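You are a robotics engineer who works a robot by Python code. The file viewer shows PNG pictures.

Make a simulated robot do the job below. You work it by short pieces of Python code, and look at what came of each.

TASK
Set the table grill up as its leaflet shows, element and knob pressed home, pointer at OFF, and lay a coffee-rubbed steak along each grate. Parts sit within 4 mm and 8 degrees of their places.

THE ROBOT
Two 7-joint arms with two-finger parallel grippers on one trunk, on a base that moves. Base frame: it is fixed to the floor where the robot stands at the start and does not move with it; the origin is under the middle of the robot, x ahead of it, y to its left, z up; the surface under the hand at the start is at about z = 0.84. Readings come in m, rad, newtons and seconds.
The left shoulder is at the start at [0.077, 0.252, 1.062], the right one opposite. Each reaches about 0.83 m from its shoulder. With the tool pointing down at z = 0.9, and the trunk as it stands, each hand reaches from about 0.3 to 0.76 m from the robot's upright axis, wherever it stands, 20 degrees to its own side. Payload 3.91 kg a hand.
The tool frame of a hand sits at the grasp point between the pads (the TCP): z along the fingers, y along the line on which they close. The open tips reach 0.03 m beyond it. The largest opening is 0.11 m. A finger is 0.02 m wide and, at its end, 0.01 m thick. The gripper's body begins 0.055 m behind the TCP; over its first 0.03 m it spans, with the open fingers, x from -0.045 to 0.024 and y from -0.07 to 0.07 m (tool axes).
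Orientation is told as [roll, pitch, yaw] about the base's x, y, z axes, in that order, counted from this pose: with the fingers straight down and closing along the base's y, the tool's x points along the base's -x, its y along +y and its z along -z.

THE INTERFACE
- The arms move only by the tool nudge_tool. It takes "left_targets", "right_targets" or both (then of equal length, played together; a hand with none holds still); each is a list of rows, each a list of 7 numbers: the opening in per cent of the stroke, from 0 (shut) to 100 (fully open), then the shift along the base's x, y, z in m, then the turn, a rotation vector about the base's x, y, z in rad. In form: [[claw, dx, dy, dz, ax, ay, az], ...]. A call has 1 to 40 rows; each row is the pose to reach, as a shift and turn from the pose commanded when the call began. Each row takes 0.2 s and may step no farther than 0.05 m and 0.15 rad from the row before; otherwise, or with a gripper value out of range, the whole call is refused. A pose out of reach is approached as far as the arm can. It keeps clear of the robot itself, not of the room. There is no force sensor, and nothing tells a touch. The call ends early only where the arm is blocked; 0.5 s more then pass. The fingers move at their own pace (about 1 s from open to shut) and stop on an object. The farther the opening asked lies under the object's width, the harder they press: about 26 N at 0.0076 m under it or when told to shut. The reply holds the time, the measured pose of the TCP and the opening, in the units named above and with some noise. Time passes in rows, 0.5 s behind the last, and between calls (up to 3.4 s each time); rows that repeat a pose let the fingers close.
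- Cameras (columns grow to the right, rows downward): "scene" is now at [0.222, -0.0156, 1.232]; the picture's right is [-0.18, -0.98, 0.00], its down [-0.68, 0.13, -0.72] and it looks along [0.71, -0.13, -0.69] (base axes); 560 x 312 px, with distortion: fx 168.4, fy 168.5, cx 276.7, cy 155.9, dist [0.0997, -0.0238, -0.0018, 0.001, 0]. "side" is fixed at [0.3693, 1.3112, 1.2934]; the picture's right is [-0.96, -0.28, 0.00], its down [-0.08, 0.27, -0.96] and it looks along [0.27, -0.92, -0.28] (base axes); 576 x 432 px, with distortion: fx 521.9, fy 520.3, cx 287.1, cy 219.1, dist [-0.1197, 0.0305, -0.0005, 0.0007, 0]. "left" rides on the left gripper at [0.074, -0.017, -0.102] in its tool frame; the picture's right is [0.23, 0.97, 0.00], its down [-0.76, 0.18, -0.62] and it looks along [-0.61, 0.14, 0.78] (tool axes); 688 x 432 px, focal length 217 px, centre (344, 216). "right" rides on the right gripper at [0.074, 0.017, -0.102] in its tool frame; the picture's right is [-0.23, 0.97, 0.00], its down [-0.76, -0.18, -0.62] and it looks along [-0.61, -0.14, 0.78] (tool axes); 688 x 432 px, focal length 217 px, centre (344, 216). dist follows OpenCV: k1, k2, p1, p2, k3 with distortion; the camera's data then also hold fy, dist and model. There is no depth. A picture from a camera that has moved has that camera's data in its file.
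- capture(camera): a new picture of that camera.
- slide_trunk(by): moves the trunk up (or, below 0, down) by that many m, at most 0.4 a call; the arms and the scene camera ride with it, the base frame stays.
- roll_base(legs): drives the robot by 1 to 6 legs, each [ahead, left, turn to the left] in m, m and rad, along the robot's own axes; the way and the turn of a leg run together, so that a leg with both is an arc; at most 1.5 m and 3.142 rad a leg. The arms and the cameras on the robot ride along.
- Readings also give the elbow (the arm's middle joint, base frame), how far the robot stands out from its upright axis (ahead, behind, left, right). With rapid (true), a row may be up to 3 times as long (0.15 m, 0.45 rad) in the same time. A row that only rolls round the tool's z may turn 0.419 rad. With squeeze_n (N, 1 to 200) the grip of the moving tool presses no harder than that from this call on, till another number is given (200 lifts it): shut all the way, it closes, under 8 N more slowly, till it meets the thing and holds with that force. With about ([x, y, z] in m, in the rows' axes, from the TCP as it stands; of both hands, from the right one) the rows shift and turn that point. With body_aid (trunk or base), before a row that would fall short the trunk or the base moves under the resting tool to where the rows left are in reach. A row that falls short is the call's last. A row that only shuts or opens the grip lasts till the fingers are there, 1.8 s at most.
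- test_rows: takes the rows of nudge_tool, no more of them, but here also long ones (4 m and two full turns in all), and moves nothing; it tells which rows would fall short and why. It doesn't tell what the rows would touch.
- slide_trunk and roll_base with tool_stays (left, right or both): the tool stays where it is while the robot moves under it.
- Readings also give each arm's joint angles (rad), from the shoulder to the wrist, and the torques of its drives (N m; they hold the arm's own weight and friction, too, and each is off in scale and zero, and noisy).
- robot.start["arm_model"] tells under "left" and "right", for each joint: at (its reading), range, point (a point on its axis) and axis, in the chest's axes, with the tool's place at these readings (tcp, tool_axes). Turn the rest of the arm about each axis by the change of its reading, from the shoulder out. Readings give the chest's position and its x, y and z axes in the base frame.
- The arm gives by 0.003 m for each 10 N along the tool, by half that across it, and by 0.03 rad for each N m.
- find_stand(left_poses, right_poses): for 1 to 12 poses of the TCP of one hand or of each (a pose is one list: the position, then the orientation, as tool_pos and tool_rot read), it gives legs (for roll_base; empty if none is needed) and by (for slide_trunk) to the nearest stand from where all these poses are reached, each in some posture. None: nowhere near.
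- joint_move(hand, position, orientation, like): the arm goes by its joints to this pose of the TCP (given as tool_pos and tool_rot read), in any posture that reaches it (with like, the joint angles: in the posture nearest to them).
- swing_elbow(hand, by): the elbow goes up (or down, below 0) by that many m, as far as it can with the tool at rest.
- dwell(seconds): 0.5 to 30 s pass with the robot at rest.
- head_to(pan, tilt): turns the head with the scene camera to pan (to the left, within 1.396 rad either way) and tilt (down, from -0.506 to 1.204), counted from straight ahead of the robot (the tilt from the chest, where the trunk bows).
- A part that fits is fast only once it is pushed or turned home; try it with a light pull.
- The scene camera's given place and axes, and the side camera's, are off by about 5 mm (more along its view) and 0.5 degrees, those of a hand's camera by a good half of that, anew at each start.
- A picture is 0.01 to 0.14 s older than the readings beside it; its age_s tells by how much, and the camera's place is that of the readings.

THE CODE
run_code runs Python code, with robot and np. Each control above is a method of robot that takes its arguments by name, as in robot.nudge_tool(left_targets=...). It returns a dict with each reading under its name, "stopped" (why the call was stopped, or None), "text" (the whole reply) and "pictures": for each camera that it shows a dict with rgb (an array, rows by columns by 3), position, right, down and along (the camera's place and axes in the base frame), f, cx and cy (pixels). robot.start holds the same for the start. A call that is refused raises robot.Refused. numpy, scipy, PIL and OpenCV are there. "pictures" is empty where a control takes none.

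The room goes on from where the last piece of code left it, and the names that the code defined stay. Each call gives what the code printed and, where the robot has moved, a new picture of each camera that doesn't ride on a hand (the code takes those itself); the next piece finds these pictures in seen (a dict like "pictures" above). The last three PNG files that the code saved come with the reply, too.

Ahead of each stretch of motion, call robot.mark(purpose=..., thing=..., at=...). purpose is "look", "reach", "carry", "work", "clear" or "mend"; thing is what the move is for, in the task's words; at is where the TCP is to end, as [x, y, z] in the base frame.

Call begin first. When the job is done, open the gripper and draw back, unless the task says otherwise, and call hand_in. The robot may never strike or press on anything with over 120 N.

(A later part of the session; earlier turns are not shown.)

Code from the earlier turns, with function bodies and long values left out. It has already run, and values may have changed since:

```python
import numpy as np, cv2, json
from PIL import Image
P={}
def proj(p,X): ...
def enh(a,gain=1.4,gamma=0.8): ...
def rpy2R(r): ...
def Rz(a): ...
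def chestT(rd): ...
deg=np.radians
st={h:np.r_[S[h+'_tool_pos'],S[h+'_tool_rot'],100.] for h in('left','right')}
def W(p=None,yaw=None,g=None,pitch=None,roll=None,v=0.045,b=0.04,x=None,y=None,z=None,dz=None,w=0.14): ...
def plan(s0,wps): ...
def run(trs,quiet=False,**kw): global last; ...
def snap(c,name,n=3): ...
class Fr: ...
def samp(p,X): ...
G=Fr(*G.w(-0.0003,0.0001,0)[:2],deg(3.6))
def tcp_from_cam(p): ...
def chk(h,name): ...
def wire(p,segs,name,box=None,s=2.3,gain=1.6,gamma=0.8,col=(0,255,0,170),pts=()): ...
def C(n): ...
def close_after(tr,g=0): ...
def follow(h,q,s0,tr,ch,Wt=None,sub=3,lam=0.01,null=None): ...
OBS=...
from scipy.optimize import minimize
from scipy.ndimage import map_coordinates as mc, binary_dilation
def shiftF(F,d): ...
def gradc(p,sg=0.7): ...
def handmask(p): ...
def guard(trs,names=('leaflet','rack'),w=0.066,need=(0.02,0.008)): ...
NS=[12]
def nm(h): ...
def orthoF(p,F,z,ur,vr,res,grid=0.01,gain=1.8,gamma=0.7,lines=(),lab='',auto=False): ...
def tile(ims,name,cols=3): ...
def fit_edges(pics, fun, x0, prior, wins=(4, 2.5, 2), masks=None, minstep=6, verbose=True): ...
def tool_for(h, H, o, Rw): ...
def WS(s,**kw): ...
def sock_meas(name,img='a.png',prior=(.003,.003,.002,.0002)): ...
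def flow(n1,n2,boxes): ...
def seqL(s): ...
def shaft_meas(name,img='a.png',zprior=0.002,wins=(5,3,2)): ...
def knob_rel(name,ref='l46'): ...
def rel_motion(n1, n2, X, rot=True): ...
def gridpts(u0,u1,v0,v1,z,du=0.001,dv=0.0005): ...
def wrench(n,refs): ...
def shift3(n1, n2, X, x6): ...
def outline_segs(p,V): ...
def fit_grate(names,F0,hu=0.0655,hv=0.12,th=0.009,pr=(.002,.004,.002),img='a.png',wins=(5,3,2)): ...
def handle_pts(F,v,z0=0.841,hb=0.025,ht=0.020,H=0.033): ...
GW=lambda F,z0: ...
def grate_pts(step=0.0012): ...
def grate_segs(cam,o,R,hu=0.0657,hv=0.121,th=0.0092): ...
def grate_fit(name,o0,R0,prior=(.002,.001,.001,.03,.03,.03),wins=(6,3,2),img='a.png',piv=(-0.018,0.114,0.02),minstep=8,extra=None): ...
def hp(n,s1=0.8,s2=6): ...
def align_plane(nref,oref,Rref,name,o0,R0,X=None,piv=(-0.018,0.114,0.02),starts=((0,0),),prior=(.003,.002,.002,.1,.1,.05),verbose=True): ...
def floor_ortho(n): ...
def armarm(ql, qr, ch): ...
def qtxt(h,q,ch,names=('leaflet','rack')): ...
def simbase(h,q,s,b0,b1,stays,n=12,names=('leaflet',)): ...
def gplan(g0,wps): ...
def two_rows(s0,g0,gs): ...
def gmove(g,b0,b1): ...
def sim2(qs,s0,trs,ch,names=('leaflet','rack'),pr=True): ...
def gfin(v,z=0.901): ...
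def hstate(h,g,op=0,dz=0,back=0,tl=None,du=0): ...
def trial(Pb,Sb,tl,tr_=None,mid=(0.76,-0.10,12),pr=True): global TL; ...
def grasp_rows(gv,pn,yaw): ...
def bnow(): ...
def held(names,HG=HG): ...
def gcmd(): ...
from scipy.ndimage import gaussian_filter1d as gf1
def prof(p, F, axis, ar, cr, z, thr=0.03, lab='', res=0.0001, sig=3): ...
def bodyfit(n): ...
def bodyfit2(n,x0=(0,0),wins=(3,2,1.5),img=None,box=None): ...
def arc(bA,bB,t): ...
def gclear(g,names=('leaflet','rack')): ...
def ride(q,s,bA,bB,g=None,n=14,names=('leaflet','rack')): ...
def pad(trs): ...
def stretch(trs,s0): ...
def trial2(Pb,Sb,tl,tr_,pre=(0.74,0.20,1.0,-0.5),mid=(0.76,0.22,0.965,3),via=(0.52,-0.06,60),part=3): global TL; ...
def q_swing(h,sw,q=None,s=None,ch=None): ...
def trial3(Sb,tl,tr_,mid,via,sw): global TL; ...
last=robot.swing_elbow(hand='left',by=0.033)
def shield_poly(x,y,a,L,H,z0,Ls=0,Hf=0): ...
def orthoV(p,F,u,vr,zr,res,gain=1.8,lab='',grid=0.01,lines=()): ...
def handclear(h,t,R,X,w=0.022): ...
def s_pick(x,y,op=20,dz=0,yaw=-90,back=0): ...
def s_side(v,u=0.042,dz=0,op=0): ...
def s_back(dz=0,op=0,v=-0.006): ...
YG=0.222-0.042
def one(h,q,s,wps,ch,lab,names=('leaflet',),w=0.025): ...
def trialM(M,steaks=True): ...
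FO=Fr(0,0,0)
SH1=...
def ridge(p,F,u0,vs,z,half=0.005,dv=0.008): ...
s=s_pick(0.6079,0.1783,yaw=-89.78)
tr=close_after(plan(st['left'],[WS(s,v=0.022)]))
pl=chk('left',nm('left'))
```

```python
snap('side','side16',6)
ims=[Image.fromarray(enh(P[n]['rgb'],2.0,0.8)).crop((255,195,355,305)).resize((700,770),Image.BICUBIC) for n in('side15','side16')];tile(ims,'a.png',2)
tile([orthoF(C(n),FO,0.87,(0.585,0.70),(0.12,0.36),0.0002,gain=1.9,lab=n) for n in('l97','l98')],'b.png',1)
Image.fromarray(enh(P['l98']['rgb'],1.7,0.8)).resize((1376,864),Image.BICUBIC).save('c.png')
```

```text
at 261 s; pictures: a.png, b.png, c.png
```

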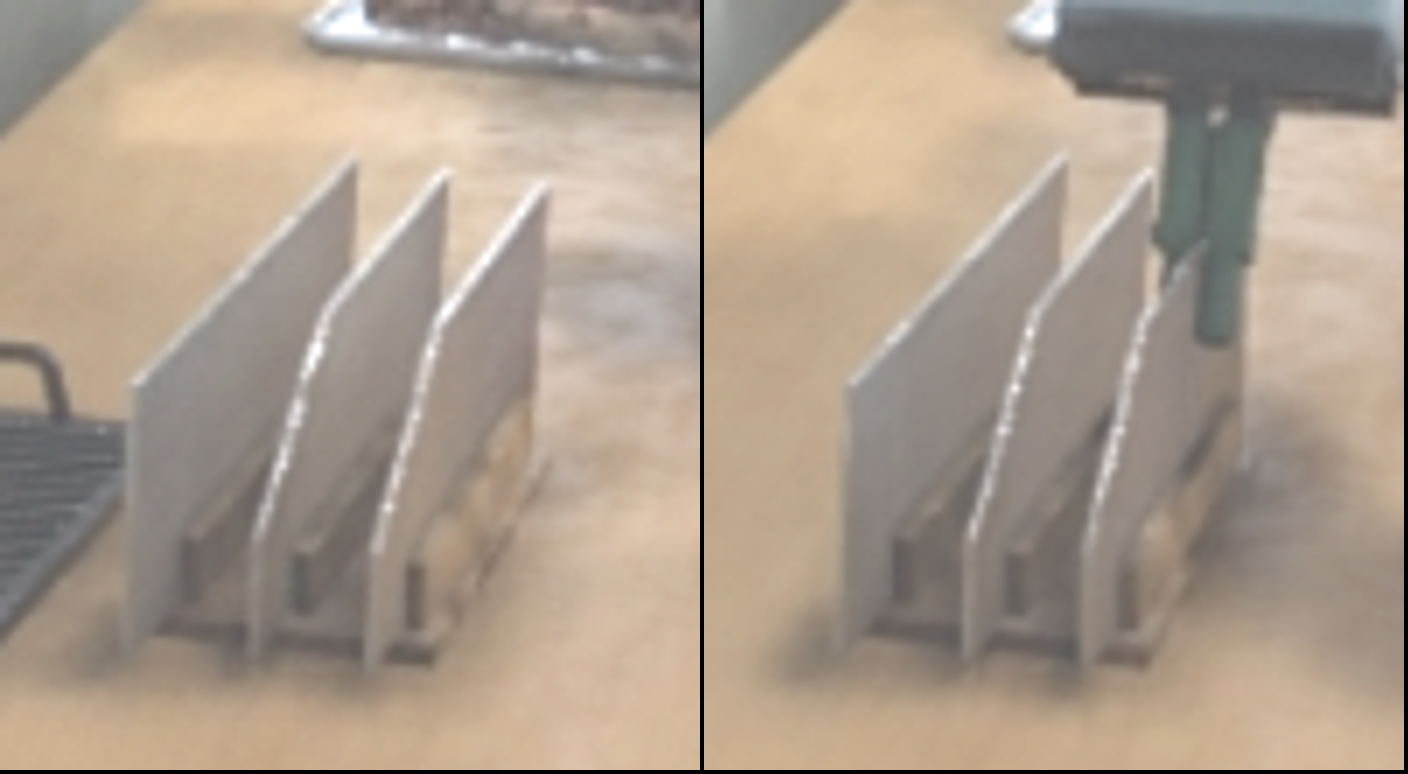

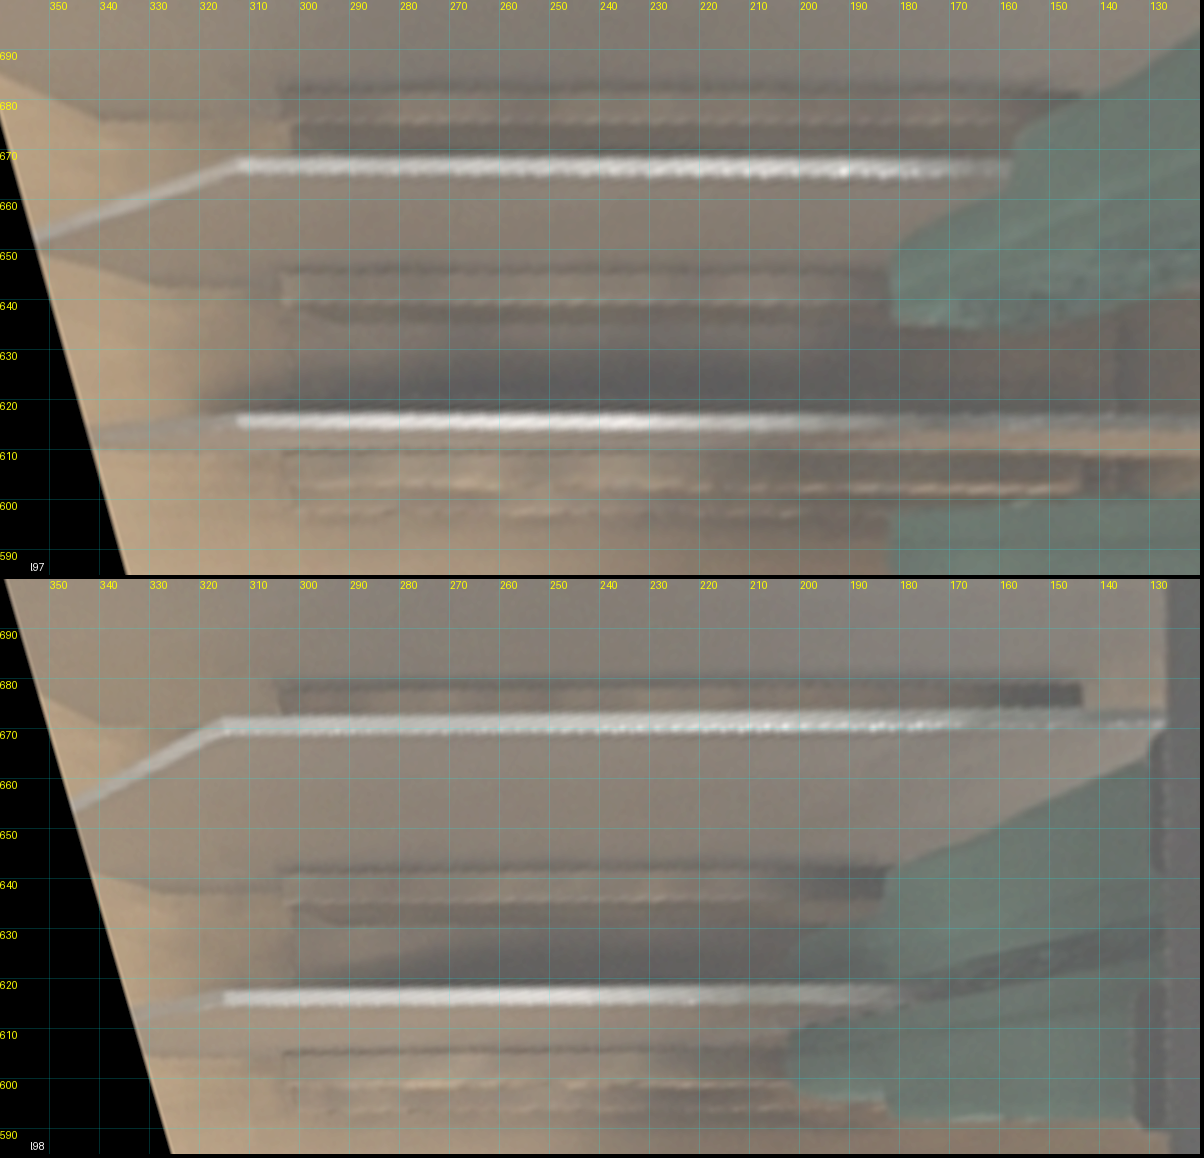

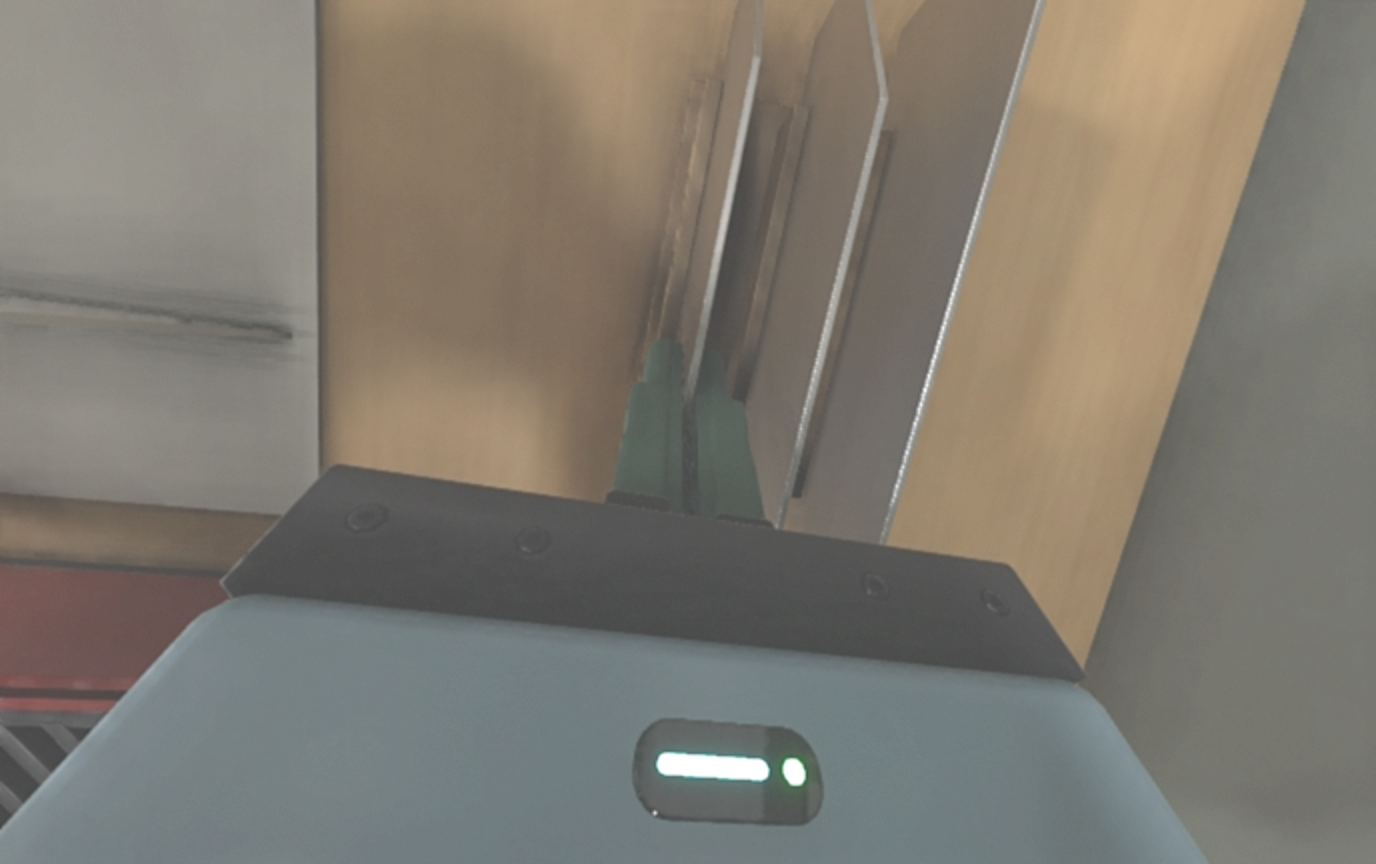

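```python
t,R=tcp_from_cam(P['l98']);HS=dict(o=R.T@(np.array([0.6074,0.2205,0.8486])-t),R=R.T@Rz(deg(0.3)))
def plate(o,Rw,L=0.235,H=0.090,Ls=0.065,Hf=0.04): return o+shield_poly(0,0,0,L,H,0,Ls,Hf)@Rw.T
def plate_pts(s,Hs,**k):
    R=rpy2R(s[3:6]);o=s[:3]+R@Hs['o'];V=plate(o,R@Hs['R'],**k);return np.vstack([np.linspace(a,b,12) for a,b in zip(V[:-1],V[1:])])
HND=np.vstack([np.linspace(G.w(u,v-0.024,0.939),G.w(u,v+0.024,0.939),6) for u in(-.114,.114) for v in(-.067,.067)]+[G.w(0,-0.1815,0.94)[None]])
from scipy.spatial import cKDTree as KD
def plate_clear(tr,Hs,obs,**k):
    for nme,X in obs.items():
        kd=KD(X);d=[kd.query(plate_pts(s,Hs,**k))[0].min() for s in tr];print('  plate to',nme,(np.array(d)*1000).round(0).astype(int).tolist())
sP=np.r_[tool_for('left',HS,G.w(0,-0.141,0.9235),Rz(G.a+np.pi/2)),0];print(sP,np.degrees(sP[3:6]))
tr=plan(st['left'],[W(dz=0.045,v=0.02,b=0.012),W([0.595,0.11,1.045],yaw=deg(-85),b=0.04),W([sP[0]+0.02,sP[1]+0.02,1.045],yaw=sP[5]-0.06,b=0.03,w=0.13),WS(sP,v=0.02)])
guard({'left':tr},names=('leaflet','rim'),w=0.004);plate_clear(tr,HS,{'leaflet':OBS['leaflet'],'handles':HND,'rim':OBS['rim'],'shield2':OBS['rack'][OBS['rack'][:,0]>0.63]-[0.006,0,0]});print(tr[:,:3].round(3)[:9])
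q,_=follow('left',last['left_joint angles'],st['left'],tr,chestT(last));print(min(armarm(x,last['right_joint angles'],chestT(last)) for x in q))
```

```text
[ 0.457 -0.23   1.007  0.001  0.491  0.063  0.   ] [ 0.052 28.159  3.62 ]
  plan left 19 rows, end sw 17 j6 0.29 err 0  | leaflet 77 fore at [0.61 0.18 0.94] | rim 96 hand at [0.61 0.18 0.94]
  plate to leaflet [165, 168, 173, 176, 166, 136, 102, 75, 72, 62, 62, 92, 133, 177, 223, 270, 302, 313, 317]
  plate to handles [135, 135, 127, 106, 92, 85, 70, 51, 29, 22, 25, 39, 23, 24, 22, 31, 35, 45, 45]
  plate to rim [90, 90, 83, 75, 77, 69, 56, 47, 47, 47, 47, 47, 47, 47, 47, 46, 32, 16, 9]
  plate to shield2 [31, 31, 32, 37, 51, 69, 89, 112, 139, 168, 197, 226, 252, 272, 292, 311, 328, 337, 341]
[[ 0.608  0.178  0.943]
 [ 0.608  0.178  0.962]
 [ 0.606  0.168  0.988]
 [ 0.6    0.137  1.018]
 [ 0.591  0.102  1.04 ]
 [ 0.58   0.07   1.045]
 [ 0.57   0.043  1.045]
 [ 0.561  0.016  1.045]
 [ 0.551 -0.01   1.045]]
(np.float64(0.1686855979405638), 'hand/hand')
at 261 s; pictures: scene, side
```

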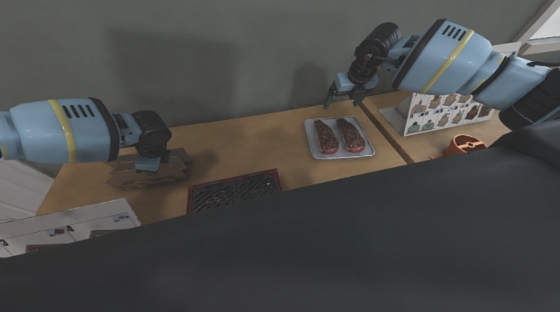

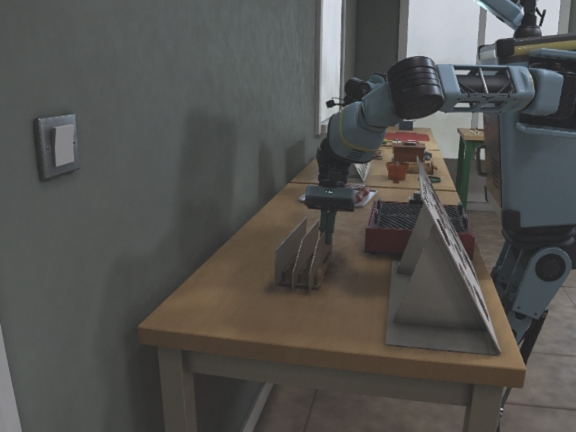

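```python
robot.mark(purpose='carry',thing='side shield',at=[float(v) for v in sP[:3]-[0,0,0.02]])
run({'left':plan(st['left'],[W(dz=0.045,v=0.02,b=0.012),W([0.595,0.11,1.045],yaw=deg(-85),b=0.04)])})
pl=chk('left',nm('left'));print(NS)
tile([Image.fromarray(enh(P[n]['rgb'],1.7,0.8)).crop((320,0,420,220)).resize((500,1100),Image.BICUBIC) for n in('l98','l99')],'a.png',2)
snap('side','side17',4);t,R=tcp_from_cam(P['l99']);wire(C('side17'),[plate(t+R@HS['o'],R@HS['R'])],'b.png',(250,120,400,310),5,gain=2)
```

```text
left pos [0.5945, 0.1088, 1.0453] rot [ -0.3  28.  -85. ] w 0.0023 err mm [-0.5 -1.2  0.3] 
   q [ 1.962  0.508 -2.056  1.695  1.555 -1.639 -0.424] elbow [0.4278, 0.2494, 1.3202] sw 23 tq [19.37, 0.19, 8.56, -0.37, -0.21, -0.69, 0.02]
t 262.8 stopped None base [0.1507, -0.1596, 0.072] chest [0.1384, -0.1619, 1.2601] [0.9883, 0.0701, -0.1357]
{"left joints allow a turn about the tool's z of": [2.443, -3.316]}
l99 tcp by camera [0.5931, 0.1092, 1.0467] [ -0.15  28.08 -85.05] minus cmd mm [-1.9 -0.8  1.7]
[99]
at 263 s; pictures: scene, side, a.png, b.png
```

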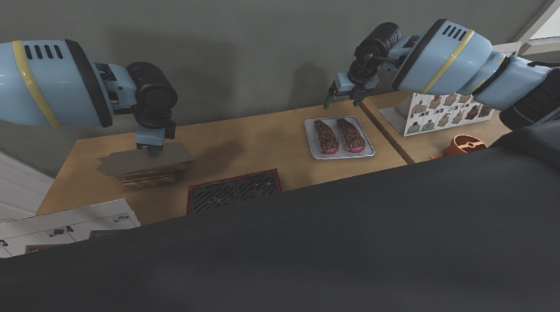

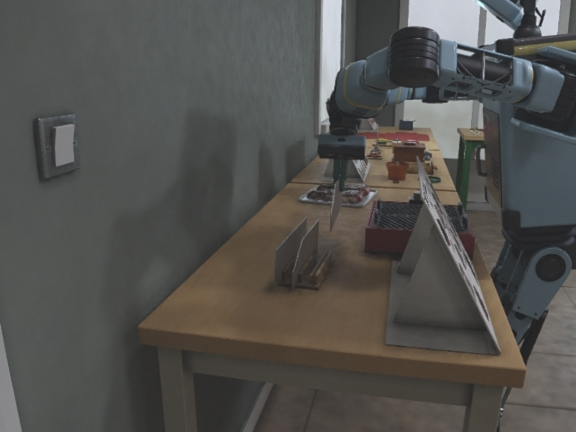

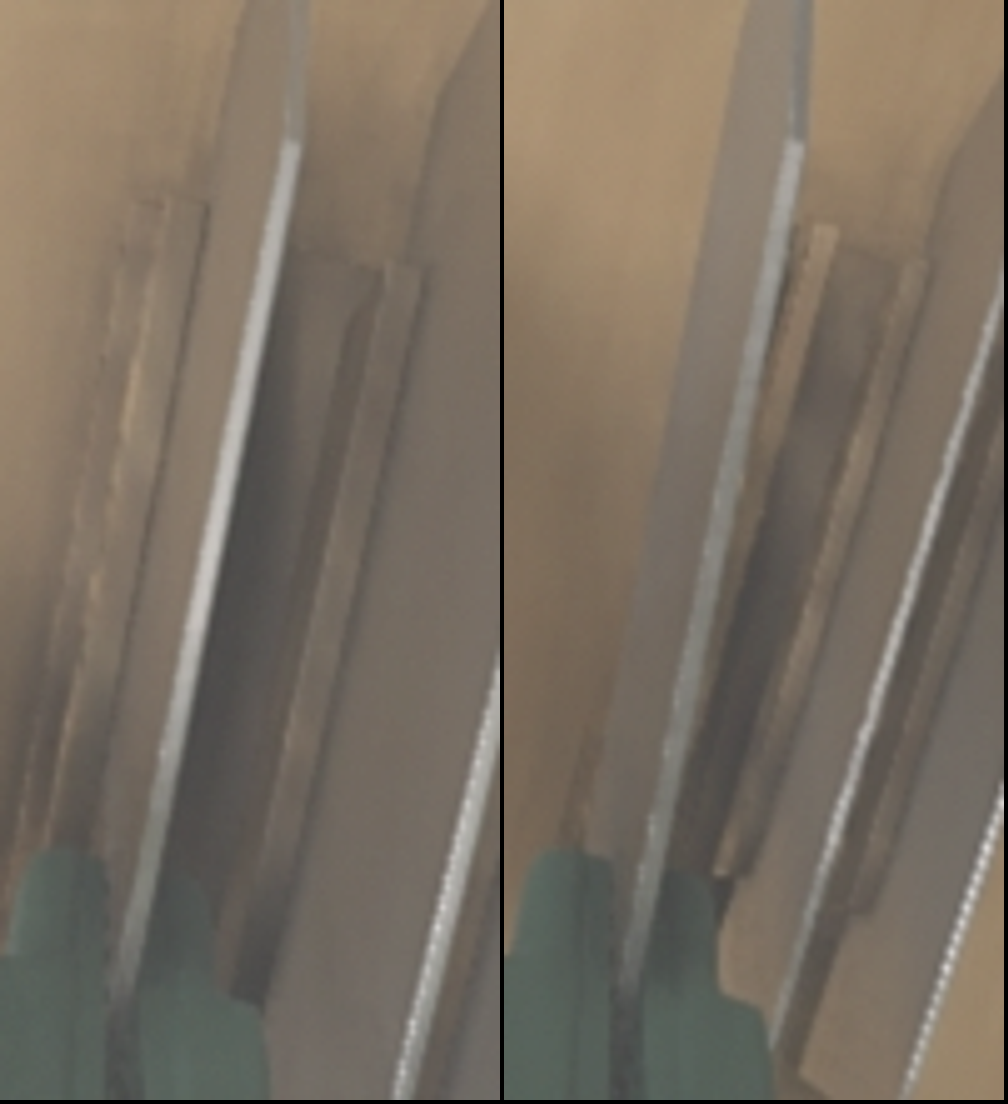

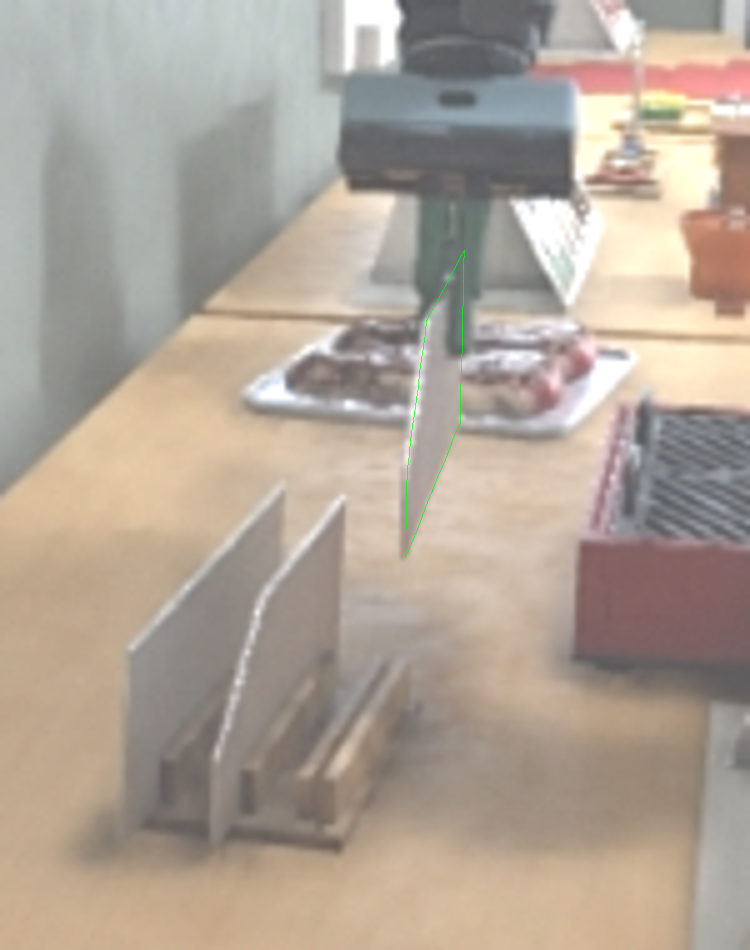

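```python
tr=plan(st['left'],[W([sP[0]+0.02,sP[1]+0.02,1.045],yaw=sP[5]-0.06,b=0.03,w=0.135),WS(sP,v=0.02)])
guard({'left':tr},names=('leaflet','rim'),w=0.004);plate_clear(tr,HS,{'leaflet':OBS['leaflet'],'handles':HND,'rim':OBS['rim']})
run({'left':tr})
pl=chk('left',nm('left'));print(NS)
t,R=tcp_from_cam(P['l100']);V=plate(t+R@HS['o'],R@HS['R']);print((G.l(V)*1000).round(1))
Image.fromarray(enh(pl['rgb'],1.9,0.8)).resize((1376,864),Image.BICUBIC).save('a.png')
snap('side','side18',6);wire(C('side18'),[V],'b.png',(350,130,470,260),8,gain=2,col=(0,255,0,90))
```

```text
plan left 14 rows, end sw 16 j6 0.28 err 0  | leaflet 100 upper at [ 0.46 -0.23  1.01] | rim 120 hand at [ 0.46 -0.23  1.01]
  plate to leaflet [162, 131, 94, 71, 75, 57, 76, 118, 166, 214, 265, 301, 312, 317]
  plate to handles [91, 82, 66, 44, 25, 22, 34, 26, 24, 22, 32, 34, 45, 45]
  plate to rim [78, 66, 52, 47, 47, 47, 47, 47, 47, 47, 46, 33, 16, 9]
left pos [0.4575, -0.2311, 1.0067] rot [ 0.2 28.2  3.8] w 0.0023 err mm [ 0.  -1.  -0.8] 
   q [ 1.777 -0.084 -1.904  1.438  2.194 -1.33   1.34 ] elbow [0.4753, 0.0564, 1.269] sw 18 tq [17.63, 1.6, 9.19, 1.13, 0.57, -0.27, -0.03]
t 265.9 stopped None base [0.1507, -0.1596, 0.072] chest [0.1383, -0.1618, 1.2597] [0.9882, 0.0701, -0.1365]
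{"left joints allow a turn about the tool's z of": [4.363, -1.92]}
l100 tcp by camera [0.4585, -0.2295, 1.0087] [ 0.29 28.1   3.76] minus cmd mm [1.  0.6 1.2]
[100]
[[ 118.6 -140.1  924.8]
 [ 118.5 -140.4 1014.8]
 [ -51.5 -140.5 1014.6]
 [-116.4 -140.3  964.5]
 [-116.4 -140.2  924.5]
 [ 118.6 -140.1  924.8]]
at 266 s; pictures: scene, side, a.png, b.png
```

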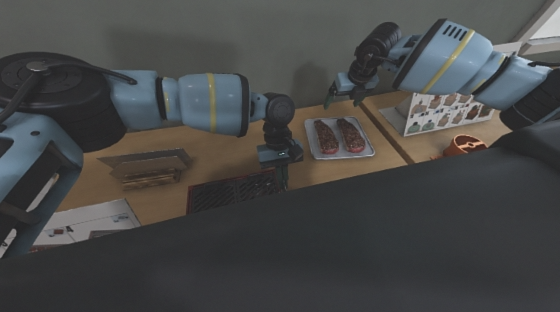

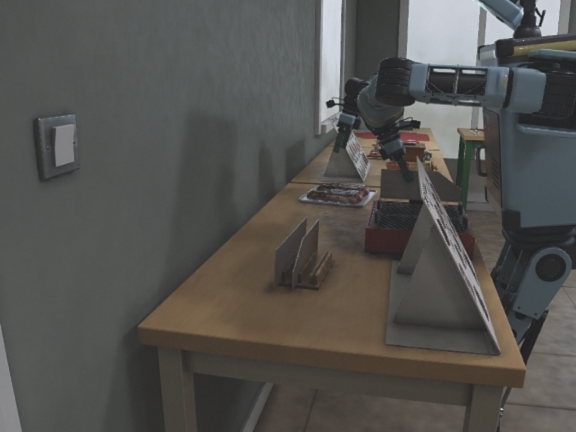

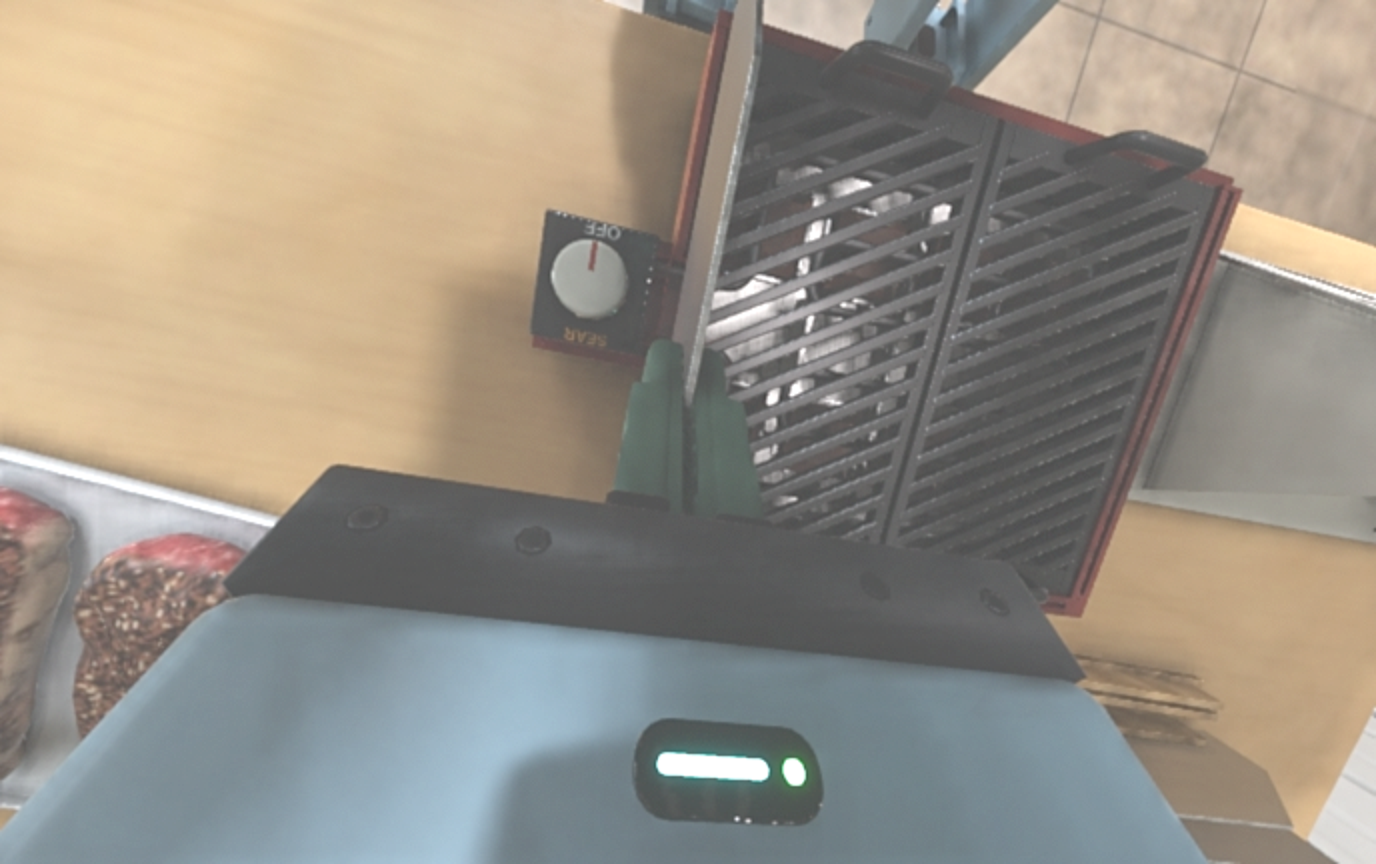

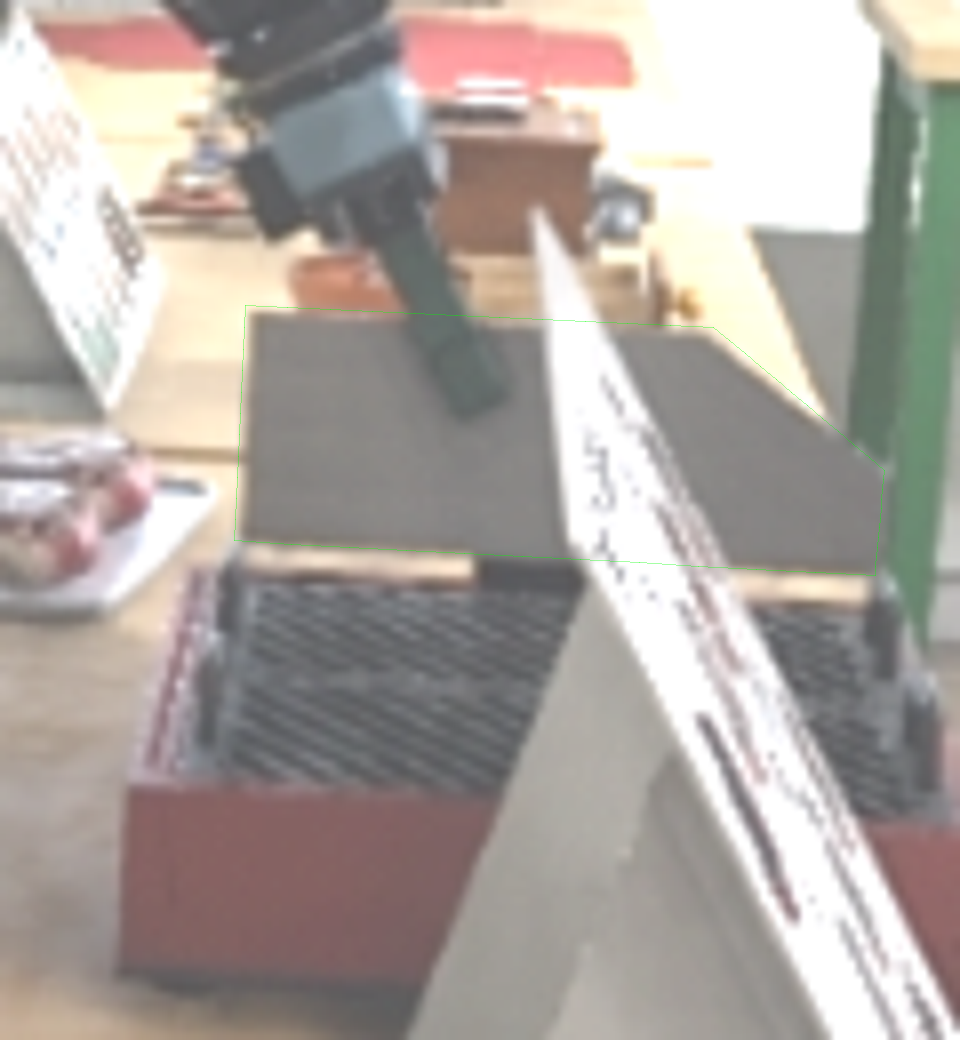

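```python
def bodyfit3(n,L,x0=(0,0),wins=(3,2,1.5),img=None,box=None,mask=None,s=2.2):
    p=C(n);L=np.array(L,float)
    def f(x,i): F=shiftF(G,x);return np.array([F.w(l[:,0],l[:,1],l[:,2]+x[3]) for l in L])
    x=fit_edges([p],f,np.r_[x0,0,0],[.002,.002,.005,.002],wins,[handmask(p) if mask is None else mask],minstep=8);F=shiftF(G,x);F.dz=x[3];print(n,'body shift',(x[[0,1,3]]*1000).round(2),'deg %.2f'%np.degrees(x[2]))
    if img: wire(p,list(f(x,0)),img,box,s,gain=1.9,col=(0,255,0,110))
    return F
LB=[((-.1302,-.12,.9075),(-.1302,-.10,.9075)),((-.1302,-.03,.9075),(-.1302,.03,.9075)),((-.1302,.10,.9075),(-.1302,.13,.9075)),((-.1222,-.03,.9075),(-.1222,.03,.9075)),((-.11,.1473,.9145),(.13,.1473,.9145)),((.1347,.13,.9145),(.1347,.146,.9145)),((-.118,-.1473,.9145),(-.03,-.1473,.9145)),((-.118,-.1427,.9145),(-.03,-.1427,.9145))]
F=bodyfit3('l100',LB,img='b.png',box=(320,0,660,330),s=3.2);p=C('l100');print('camera',(F.l(p['position'])*1000).round(1))
tile([orthoF(p,F,z,(-0.14,0.045),(-0.165,-0.12),0.00016,grid=0.005,gain=2.0,lab=str(z)) for z in(0.9145+F.dz,0.9246,1.0146)],'a.png',3)
for ar in((-0.11,-0.085),(-0.08,-0.055),(-0.05,-0.03),(-0.01,0.015)):
    print(ar);prof(p,F,'u',ar,(-0.153,-0.136),0.9145+F.dz,lab='rim plane',thr=.06,sig=2);prof(p,F,'u',ar,(-0.146,-0.136),0.9246,lab='plate bottom plane',thr=.06,sig=2)
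r=[prof(p,F,'u',ar,(-0.146,-0.136),1.0146,lab='top plane',thr=.06,sig=2) for ar in((-0.048,-0.03),(-0.02,0.0),(0.005,0.025))]
```

```text
edges [212] res [0.46]
l100 body shift [-3.45  1.55 -1.72] deg 0.33
camera [  27.5 -158.4 1134.5]
(-0.11, -0.085)
   rim plane -150.0(+0.23) -147.8(-0.53) -143.3(-0.23) -141.7(+0.75)
   plate bottom plane -144.1(-0.23) -142.5(+0.78)
(-0.08, -0.055)
   rim plane -150.5(+0.38) -147.9(-0.46) -143.5(-0.24) -141.8(+0.73)
   plate bottom plane -144.3(-0.25) -142.7(+0.77)
(-0.05, -0.03)
   rim plane -150.6(+0.39) -148.0(-0.44) -143.6(-0.24) -141.9(+0.65)
   plate bottom plane -144.4(-0.25) -142.8(+0.69)
(-0.01, 0.015)
   rim plane -150.3(+0.10) -142.0(+0.38)
   plate bottom plane -142.9(+0.40)
   top plane -143.0(+0.52) -142.1(-0.82) -140.4(-0.79)
   top plane -143.1(+0.66) -142.2(-0.54) -140.5(-1.01) -139.3(+0.07)
   top plane -143.2(+0.68) -142.3(-0.18) -141.1(-0.08) -140.3(+0.12)
at 266 s; pictures: b.png, a.png
```

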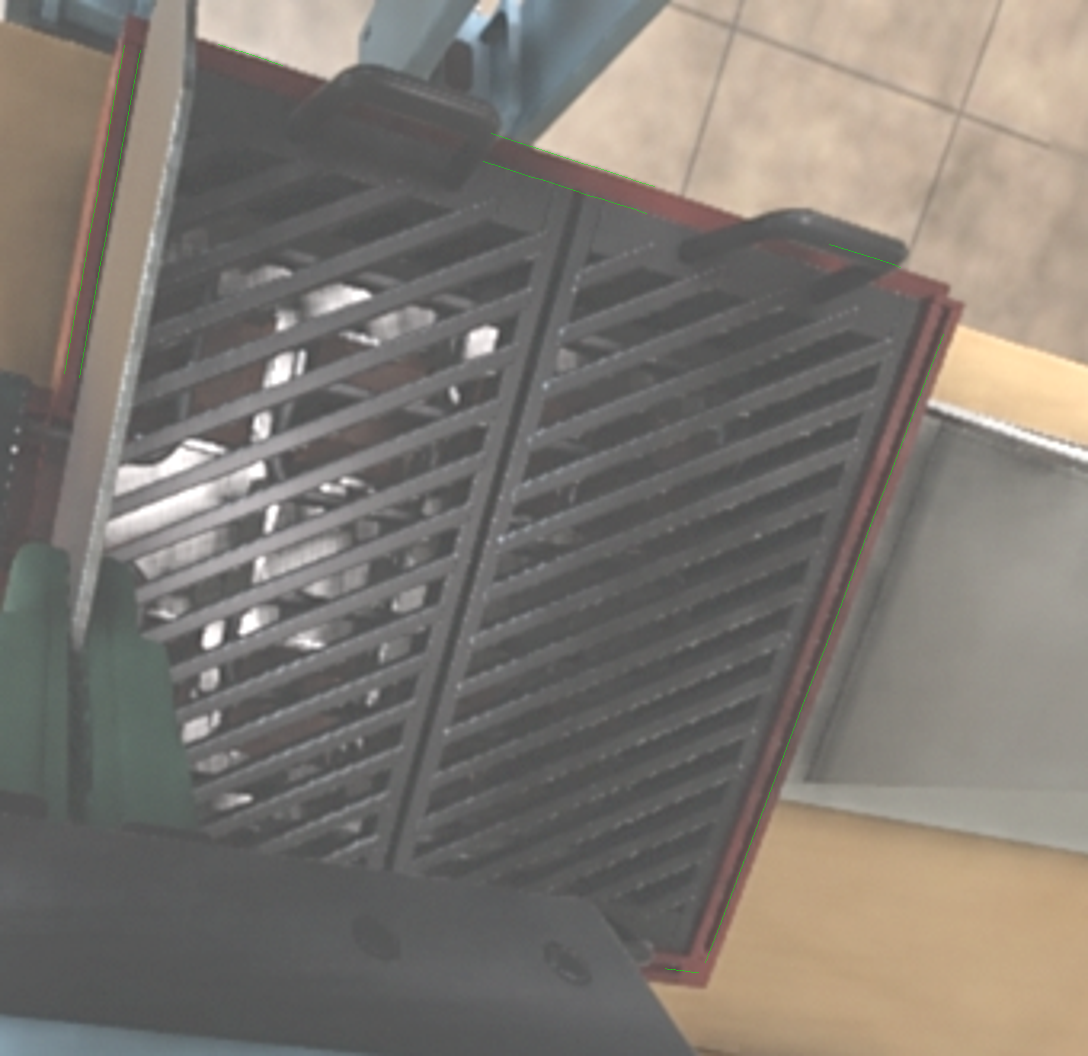

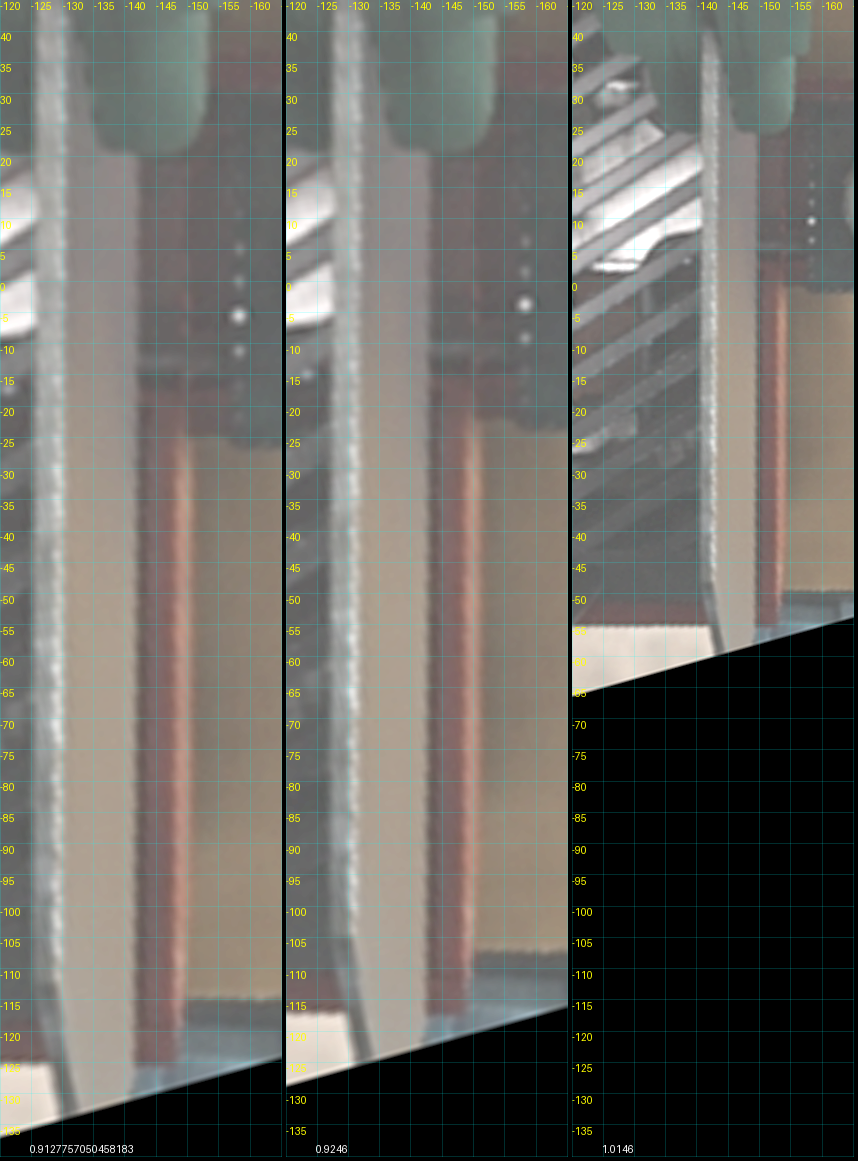

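```python
def bodyfit4(n,L,img=None,box=None,s=3.2,mask=None,rng=0.003):
    p=C(n);L=np.array(L,float);gr=gradc(p);m=handmask(p) if mask is None else mask;A=[];B=[]
    for a,b in L:
        for t in np.linspace(0,1,int(np.linalg.norm(b-a)/0.003)+2):
            X=a+(b-a)*t;c=proj(p,G.w(*X))
            if np.all(np.isfinite(c)) and 4<c[0]<683 and 4<c[1]<427 and m[int(c[1]),int(c[0])]: A.append(X);B.append(X+(b-a)/np.linalg.norm(b-a)*0.001)
    A=np.array(A);B=np.array(B)
    def sc(x):
        F=shiftF(G,x);a=proj(p,F.w(A[:,0],A[:,1],A[:,2]+x[3]));b=proj(p,F.w(B[:,0],B[:,1],B[:,2]+x[3]));t=(b-a)/np.linalg.norm(b-a,axis=1,keepdims=True)
        return np.sqrt(sum(np.abs(mc(gx,[a[:,1],a[:,0]],order=1)*t[:,1]-mc(gy,[a[:,1],a[:,0]],order=1)*t[:,0]) for gx,gy in gr)+1e-4).mean()
    g=np.arange(-rng,rng+1e-6,0.00075);c=sorted([(sc([a,b,0,z]),a,b,z) for a in g for b in g for z in np.arange(-0.002,0.0051,0.001)],reverse=True)[:6];u=np.array([1e-3,1e-3,1/200,1e-3]);R_=[]
    for _,a,b,z in c:
        x0=np.array([a,b,0,z])/u;r=minimize(lambda x:-sc(x*u),x0,method='Nelder-Mead',options=dict(initial_simplex=x0+np.vstack([np.zeros(4),np.eye(4)*0.5]),xatol=0.03,fatol=1e-5));R_.append((-r.fun,r.x*u))
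    R_.sort(key=lambda r:-r[0]);x=R_[0][1];F=shiftF(G,x);F.dz=x[3];print(n,[('%.3f'%r[0],(r[1][[0,1,3]]*1000).round(1).tolist(),round(np.degrees(r[1][2]),2)) for r in (R_[0],R_[2],R_[-1])])
    if img: wire(p,[F.w(l[:,0],l[:,1],l[:,2]+x[3]) for l in L],img,box,s,gain=1.9,col=(0,255,0,110))
    return F
LB2=LB+[((-.11,v,.9145),(.115,v,.9145)) for v in(.1345,.1392,.1427)]+[((u,.115,.9145),(u,.13,.9145)) for u in(.1217,.1264,.130)]
F=bodyfit4('l100',LB2,img='b.png',box=(320,0,660,330));print('camera',(F.l(p['position'])*1000).round(1))
for ar in((-0.11,-0.085),(-0.08,-0.055),(-0.05,-0.03),(-0.01,0.015)):
    print(ar);prof(p,F,'u',ar,(-0.153,-0.136),0.9145+F.dz,lab='rim plane',thr=.06,sig=2);prof(p,F,'u',ar,(-0.146,-0.136),0.9246,lab='plate bottom plane',thr=.06,sig=2)
r=[prof(p,F,'u',ar,(-0.146,-0.136),1.0146,lab='top plane',thr=.06,sig=2) for ar in((-0.048,-0.03),(-0.02,0.0),(0.005,0.025))]
print((F.l(V)*1000).round(1))
orthoV(p,Fr(F.x,F.y,F.a+np.pi/2),-0.1422,(-0.03,0.14),(0.90,1.03),0.00015,gain=2.0).save('a.png')
```

```text
l100 [('0.437', [-1.2, 1.9, 1.3], np.float64(0.39)), ('0.437', [-1.2, 1.9, 1.3], np.float64(0.39)), ('0.437', [-1.2, 2.0, 1.2], np.float64(0.39))]
camera [  25.1 -158.8 1134.5]
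(-0.11, -0.085)
   rim plane -150.5(+0.23) -148.2(-0.53) -143.8(-0.24) -142.2(+0.76)
   plate bottom plane -144.4(-0.24) -142.8(+0.79)
(-0.08, -0.055)
   rim plane -150.9(+0.39) -148.4(-0.47) -144.0(-0.24) -142.4(+0.74)
   plate bottom plane -144.6(-0.26) -143.0(+0.77)
(-0.05, -0.03)
   rim plane -151.1(+0.39) -148.5(-0.44) -144.1(-0.24) -142.5(+0.64)
   plate bottom plane -144.7(-0.25) -143.1(+0.68)
(-0.01, 0.015)
   rim plane -150.8(+0.10) -142.7(+0.38)
   plate bottom plane -143.3(+0.39)
   top plane -143.4(+0.54) -142.5(-0.78) -140.8(-0.84)
   top plane -143.5(+0.64) -142.6(-0.51) -140.9(-1.00) -139.7(+0.07)
   top plane -143.6(+0.69) -142.7(-0.18) -141.4(-0.09) -140.6(+0.10)
[[ 118.8 -142.9  924.8]
 [ 118.7 -143.2 1014.8]
 [ -51.3 -142.1 1014.6]
 [-116.2 -141.5  964.5]
 [-116.2 -141.4  924.5]
 [ 118.8 -142.9  924.8]]
at 266 s; pictures: b.png, a.png
```

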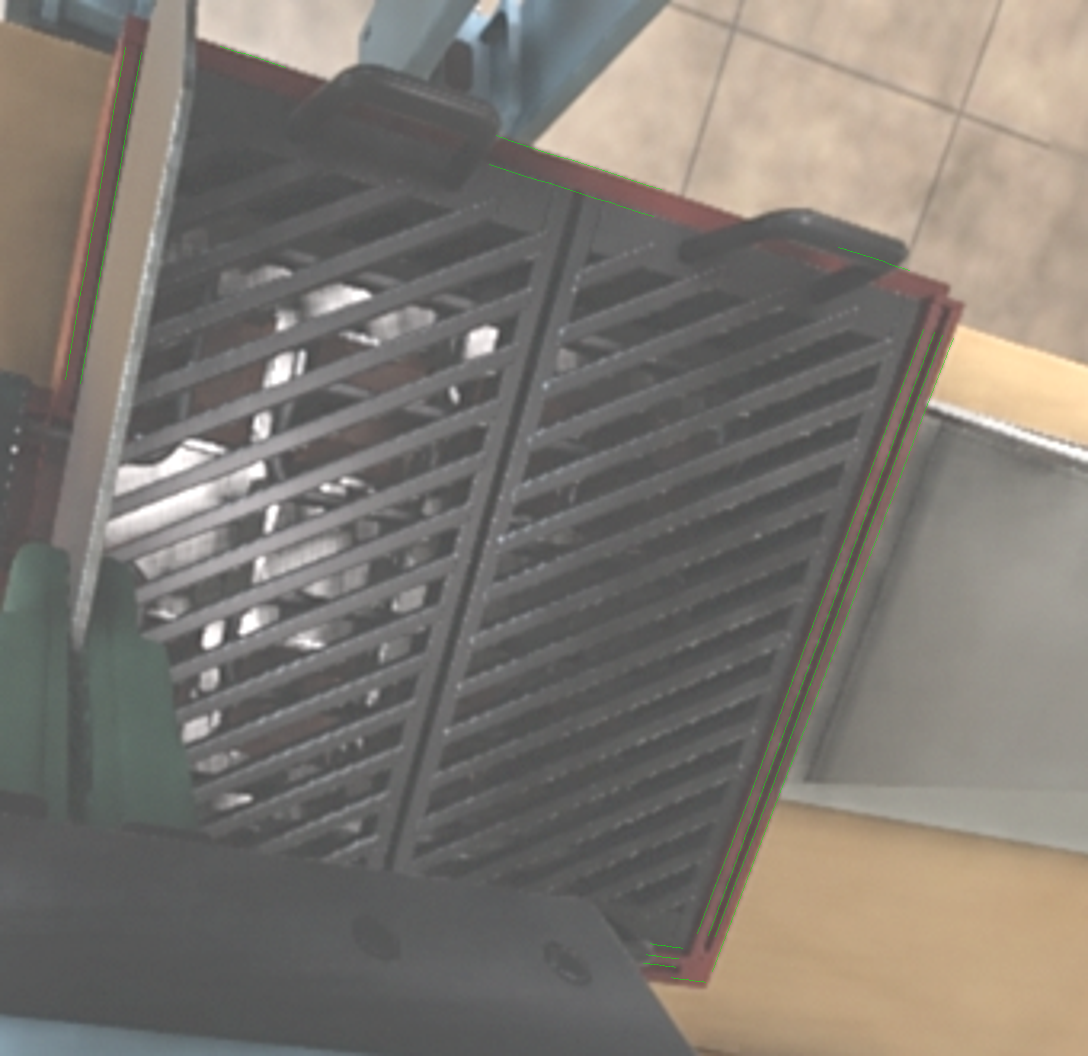

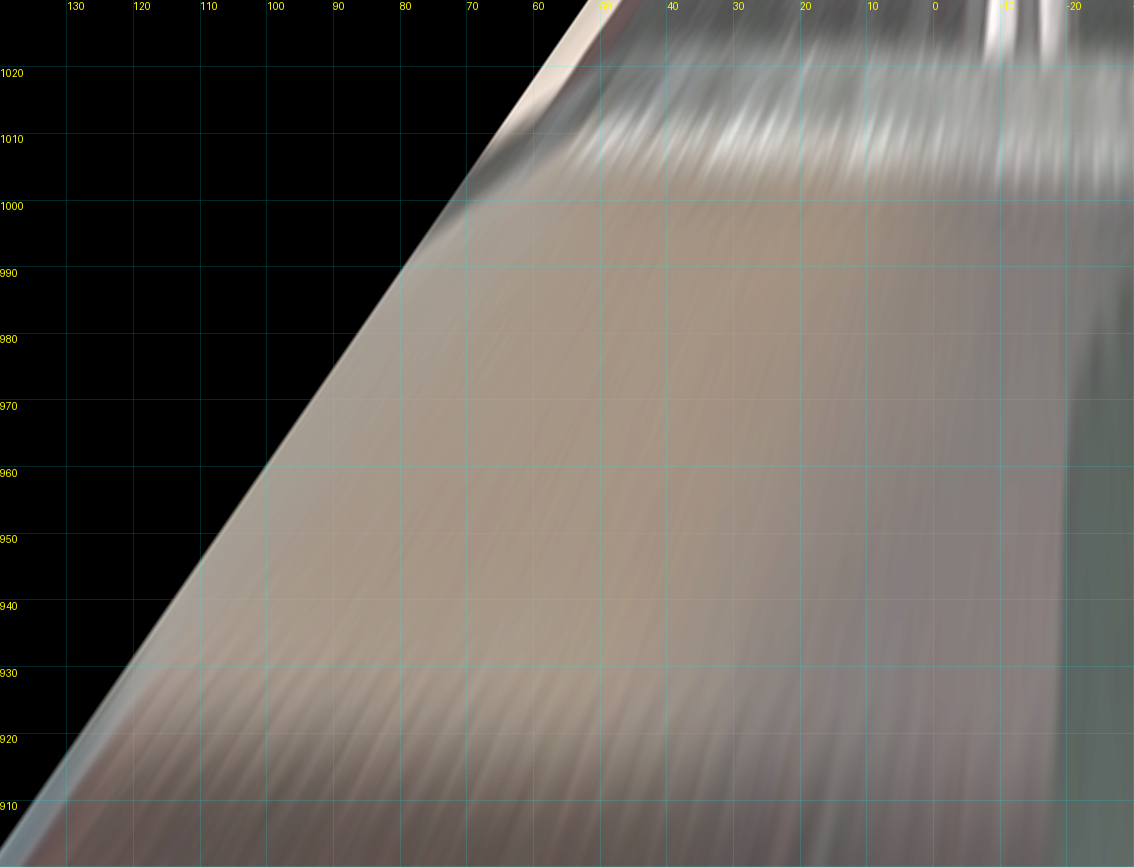

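```python
ps=C('side18')
def side_edge(p,a,b,n,rng=0.008,lab=''):
    # offset of an edge from the segment a-b along the 3D direction n
    ds=np.arange(-rng,rng,0.0002);X=np.linspace(a,b,40)[:,None,:]+ds[None,:,None]*np.array(n)[None,None,:];pr=samp(p,X).mean(0);lg=(pr/255.)**2.2;gm=np.linalg.norm(gf1(lg,4,axis=0,order=1),axis=1);i=gm[8:-8].argmax()+8;m=(gm>gm[i]*0.5)&(np.abs(ds-ds[i])<0.003)
    d=(ds*gm*m).sum()/(gm*m).sum();print('  %-22s %+.1f mm (strength %.3f)'%(lab,d*1000,gm[i]*10));return d
eu=Rz(G.a)[:,0];ez=np.array([0,0,1.])
side_edge(ps,G.w(.1175,-.140,0.985),G.w(.1175,-.140,1.005),eu,lab='plate back (117.5) up');side_edge(ps,G.w(.1175,-.140,0.935),G.w(.1175,-.140,0.975),eu,lab='plate back (117.5) low')
side_edge(ps,G.w(-.1175,-.140,0.93),G.w(-.1175,-.140,0.955),eu,lab='plate front (-117.5)')
side_edge(ps,G.w(.10,-.140,0.9235),G.w(.04,-.140,0.9235),ez,lab='plate bottom (923.5) back');side_edge(ps,G.w(-.085,-.140,0.9235),G.w(-.11,-.140,0.9235),ez,lab='plate bottom front')
side_edge(ps,G.w(.115,-.140,1.0135),G.w(.10,-.140,1.0135),ez,lab='plate top (1013.5) back');side_edge(ps,G.w(-.04,-.140,1.0135),G.w(-.05,-.140,1.0135),ez,lab='plate top front')
side_edge(ps,G.w(.10,-.1473,0.9145),G.w(.04,-.1473,0.9145),ez,0.006,lab='right rim top back');side_edge(ps,G.w(-.085,-.1473,0.9145),G.w(-.11,-.1473,0.9145),ez,0.006,lab='right rim top front')
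for vv in((-.14,-.06),(-.04,.04),(.06,.14)): side_edge(ps,G.w(.1347,vv[0],0.9145),G.w(.1347,vv[1],0.9145),eu,lab='back rim outer %s'%(vv,))
side_edge(ps,G.w(.1347,.1473,0.86),G.w(.1347,.1473,0.91),eu,lab='body back-left corner');side_edge(ps,G.w(-.1302,.1473,0.86),G.w(-.1302,.1473,0.90),eu,lab='body front-left corner')
side_edge(ps,G.w(-.1302,-.14,0.9075),G.w(-.1302,-.1,0.9075),eu,lab='front wall outer right')
orthoV(ps,Fr(G.x,G.y,G.a+np.pi/2),-0.140,(-0.16,0.15),(0.88,1.04),0.00022,gain=2.2).save('a.png')
```

```text
plate back (117.5) up  -0.4 mm (strength 0.110)
  plate back (117.5) low +0.0 mm (strength 0.089)
  plate front (-117.5)   -1.2 mm (strength 0.008)
  plate bottom (923.5) back -0.9 mm (strength 0.077)
  plate bottom front     -0.6 mm (strength 0.121)
  plate top (1013.5) back -0.1 mm (strength 0.134)
  plate top front        -0.9 mm (strength 0.092)
  right rim top back     -0.7 mm (strength 0.085)
  right rim top front    -1.4 mm (strength 0.124)
  back rim outer (-0.14, -0.06) -0.3 mm (strength 0.051)
  back rim outer (-0.04, 0.04) -1.9 mm (strength 0.063)
  back rim outer (0.06, 0.14) -2.6 mm (strength 0.044)
  body back-left corner  +1.6 mm (strength 0.032)
  body front-left corner -1.2 mm (strength 0.024)
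  front wall outer right +4.9 mm (strength 0.035)
at 266 s; pictures: a.png
```

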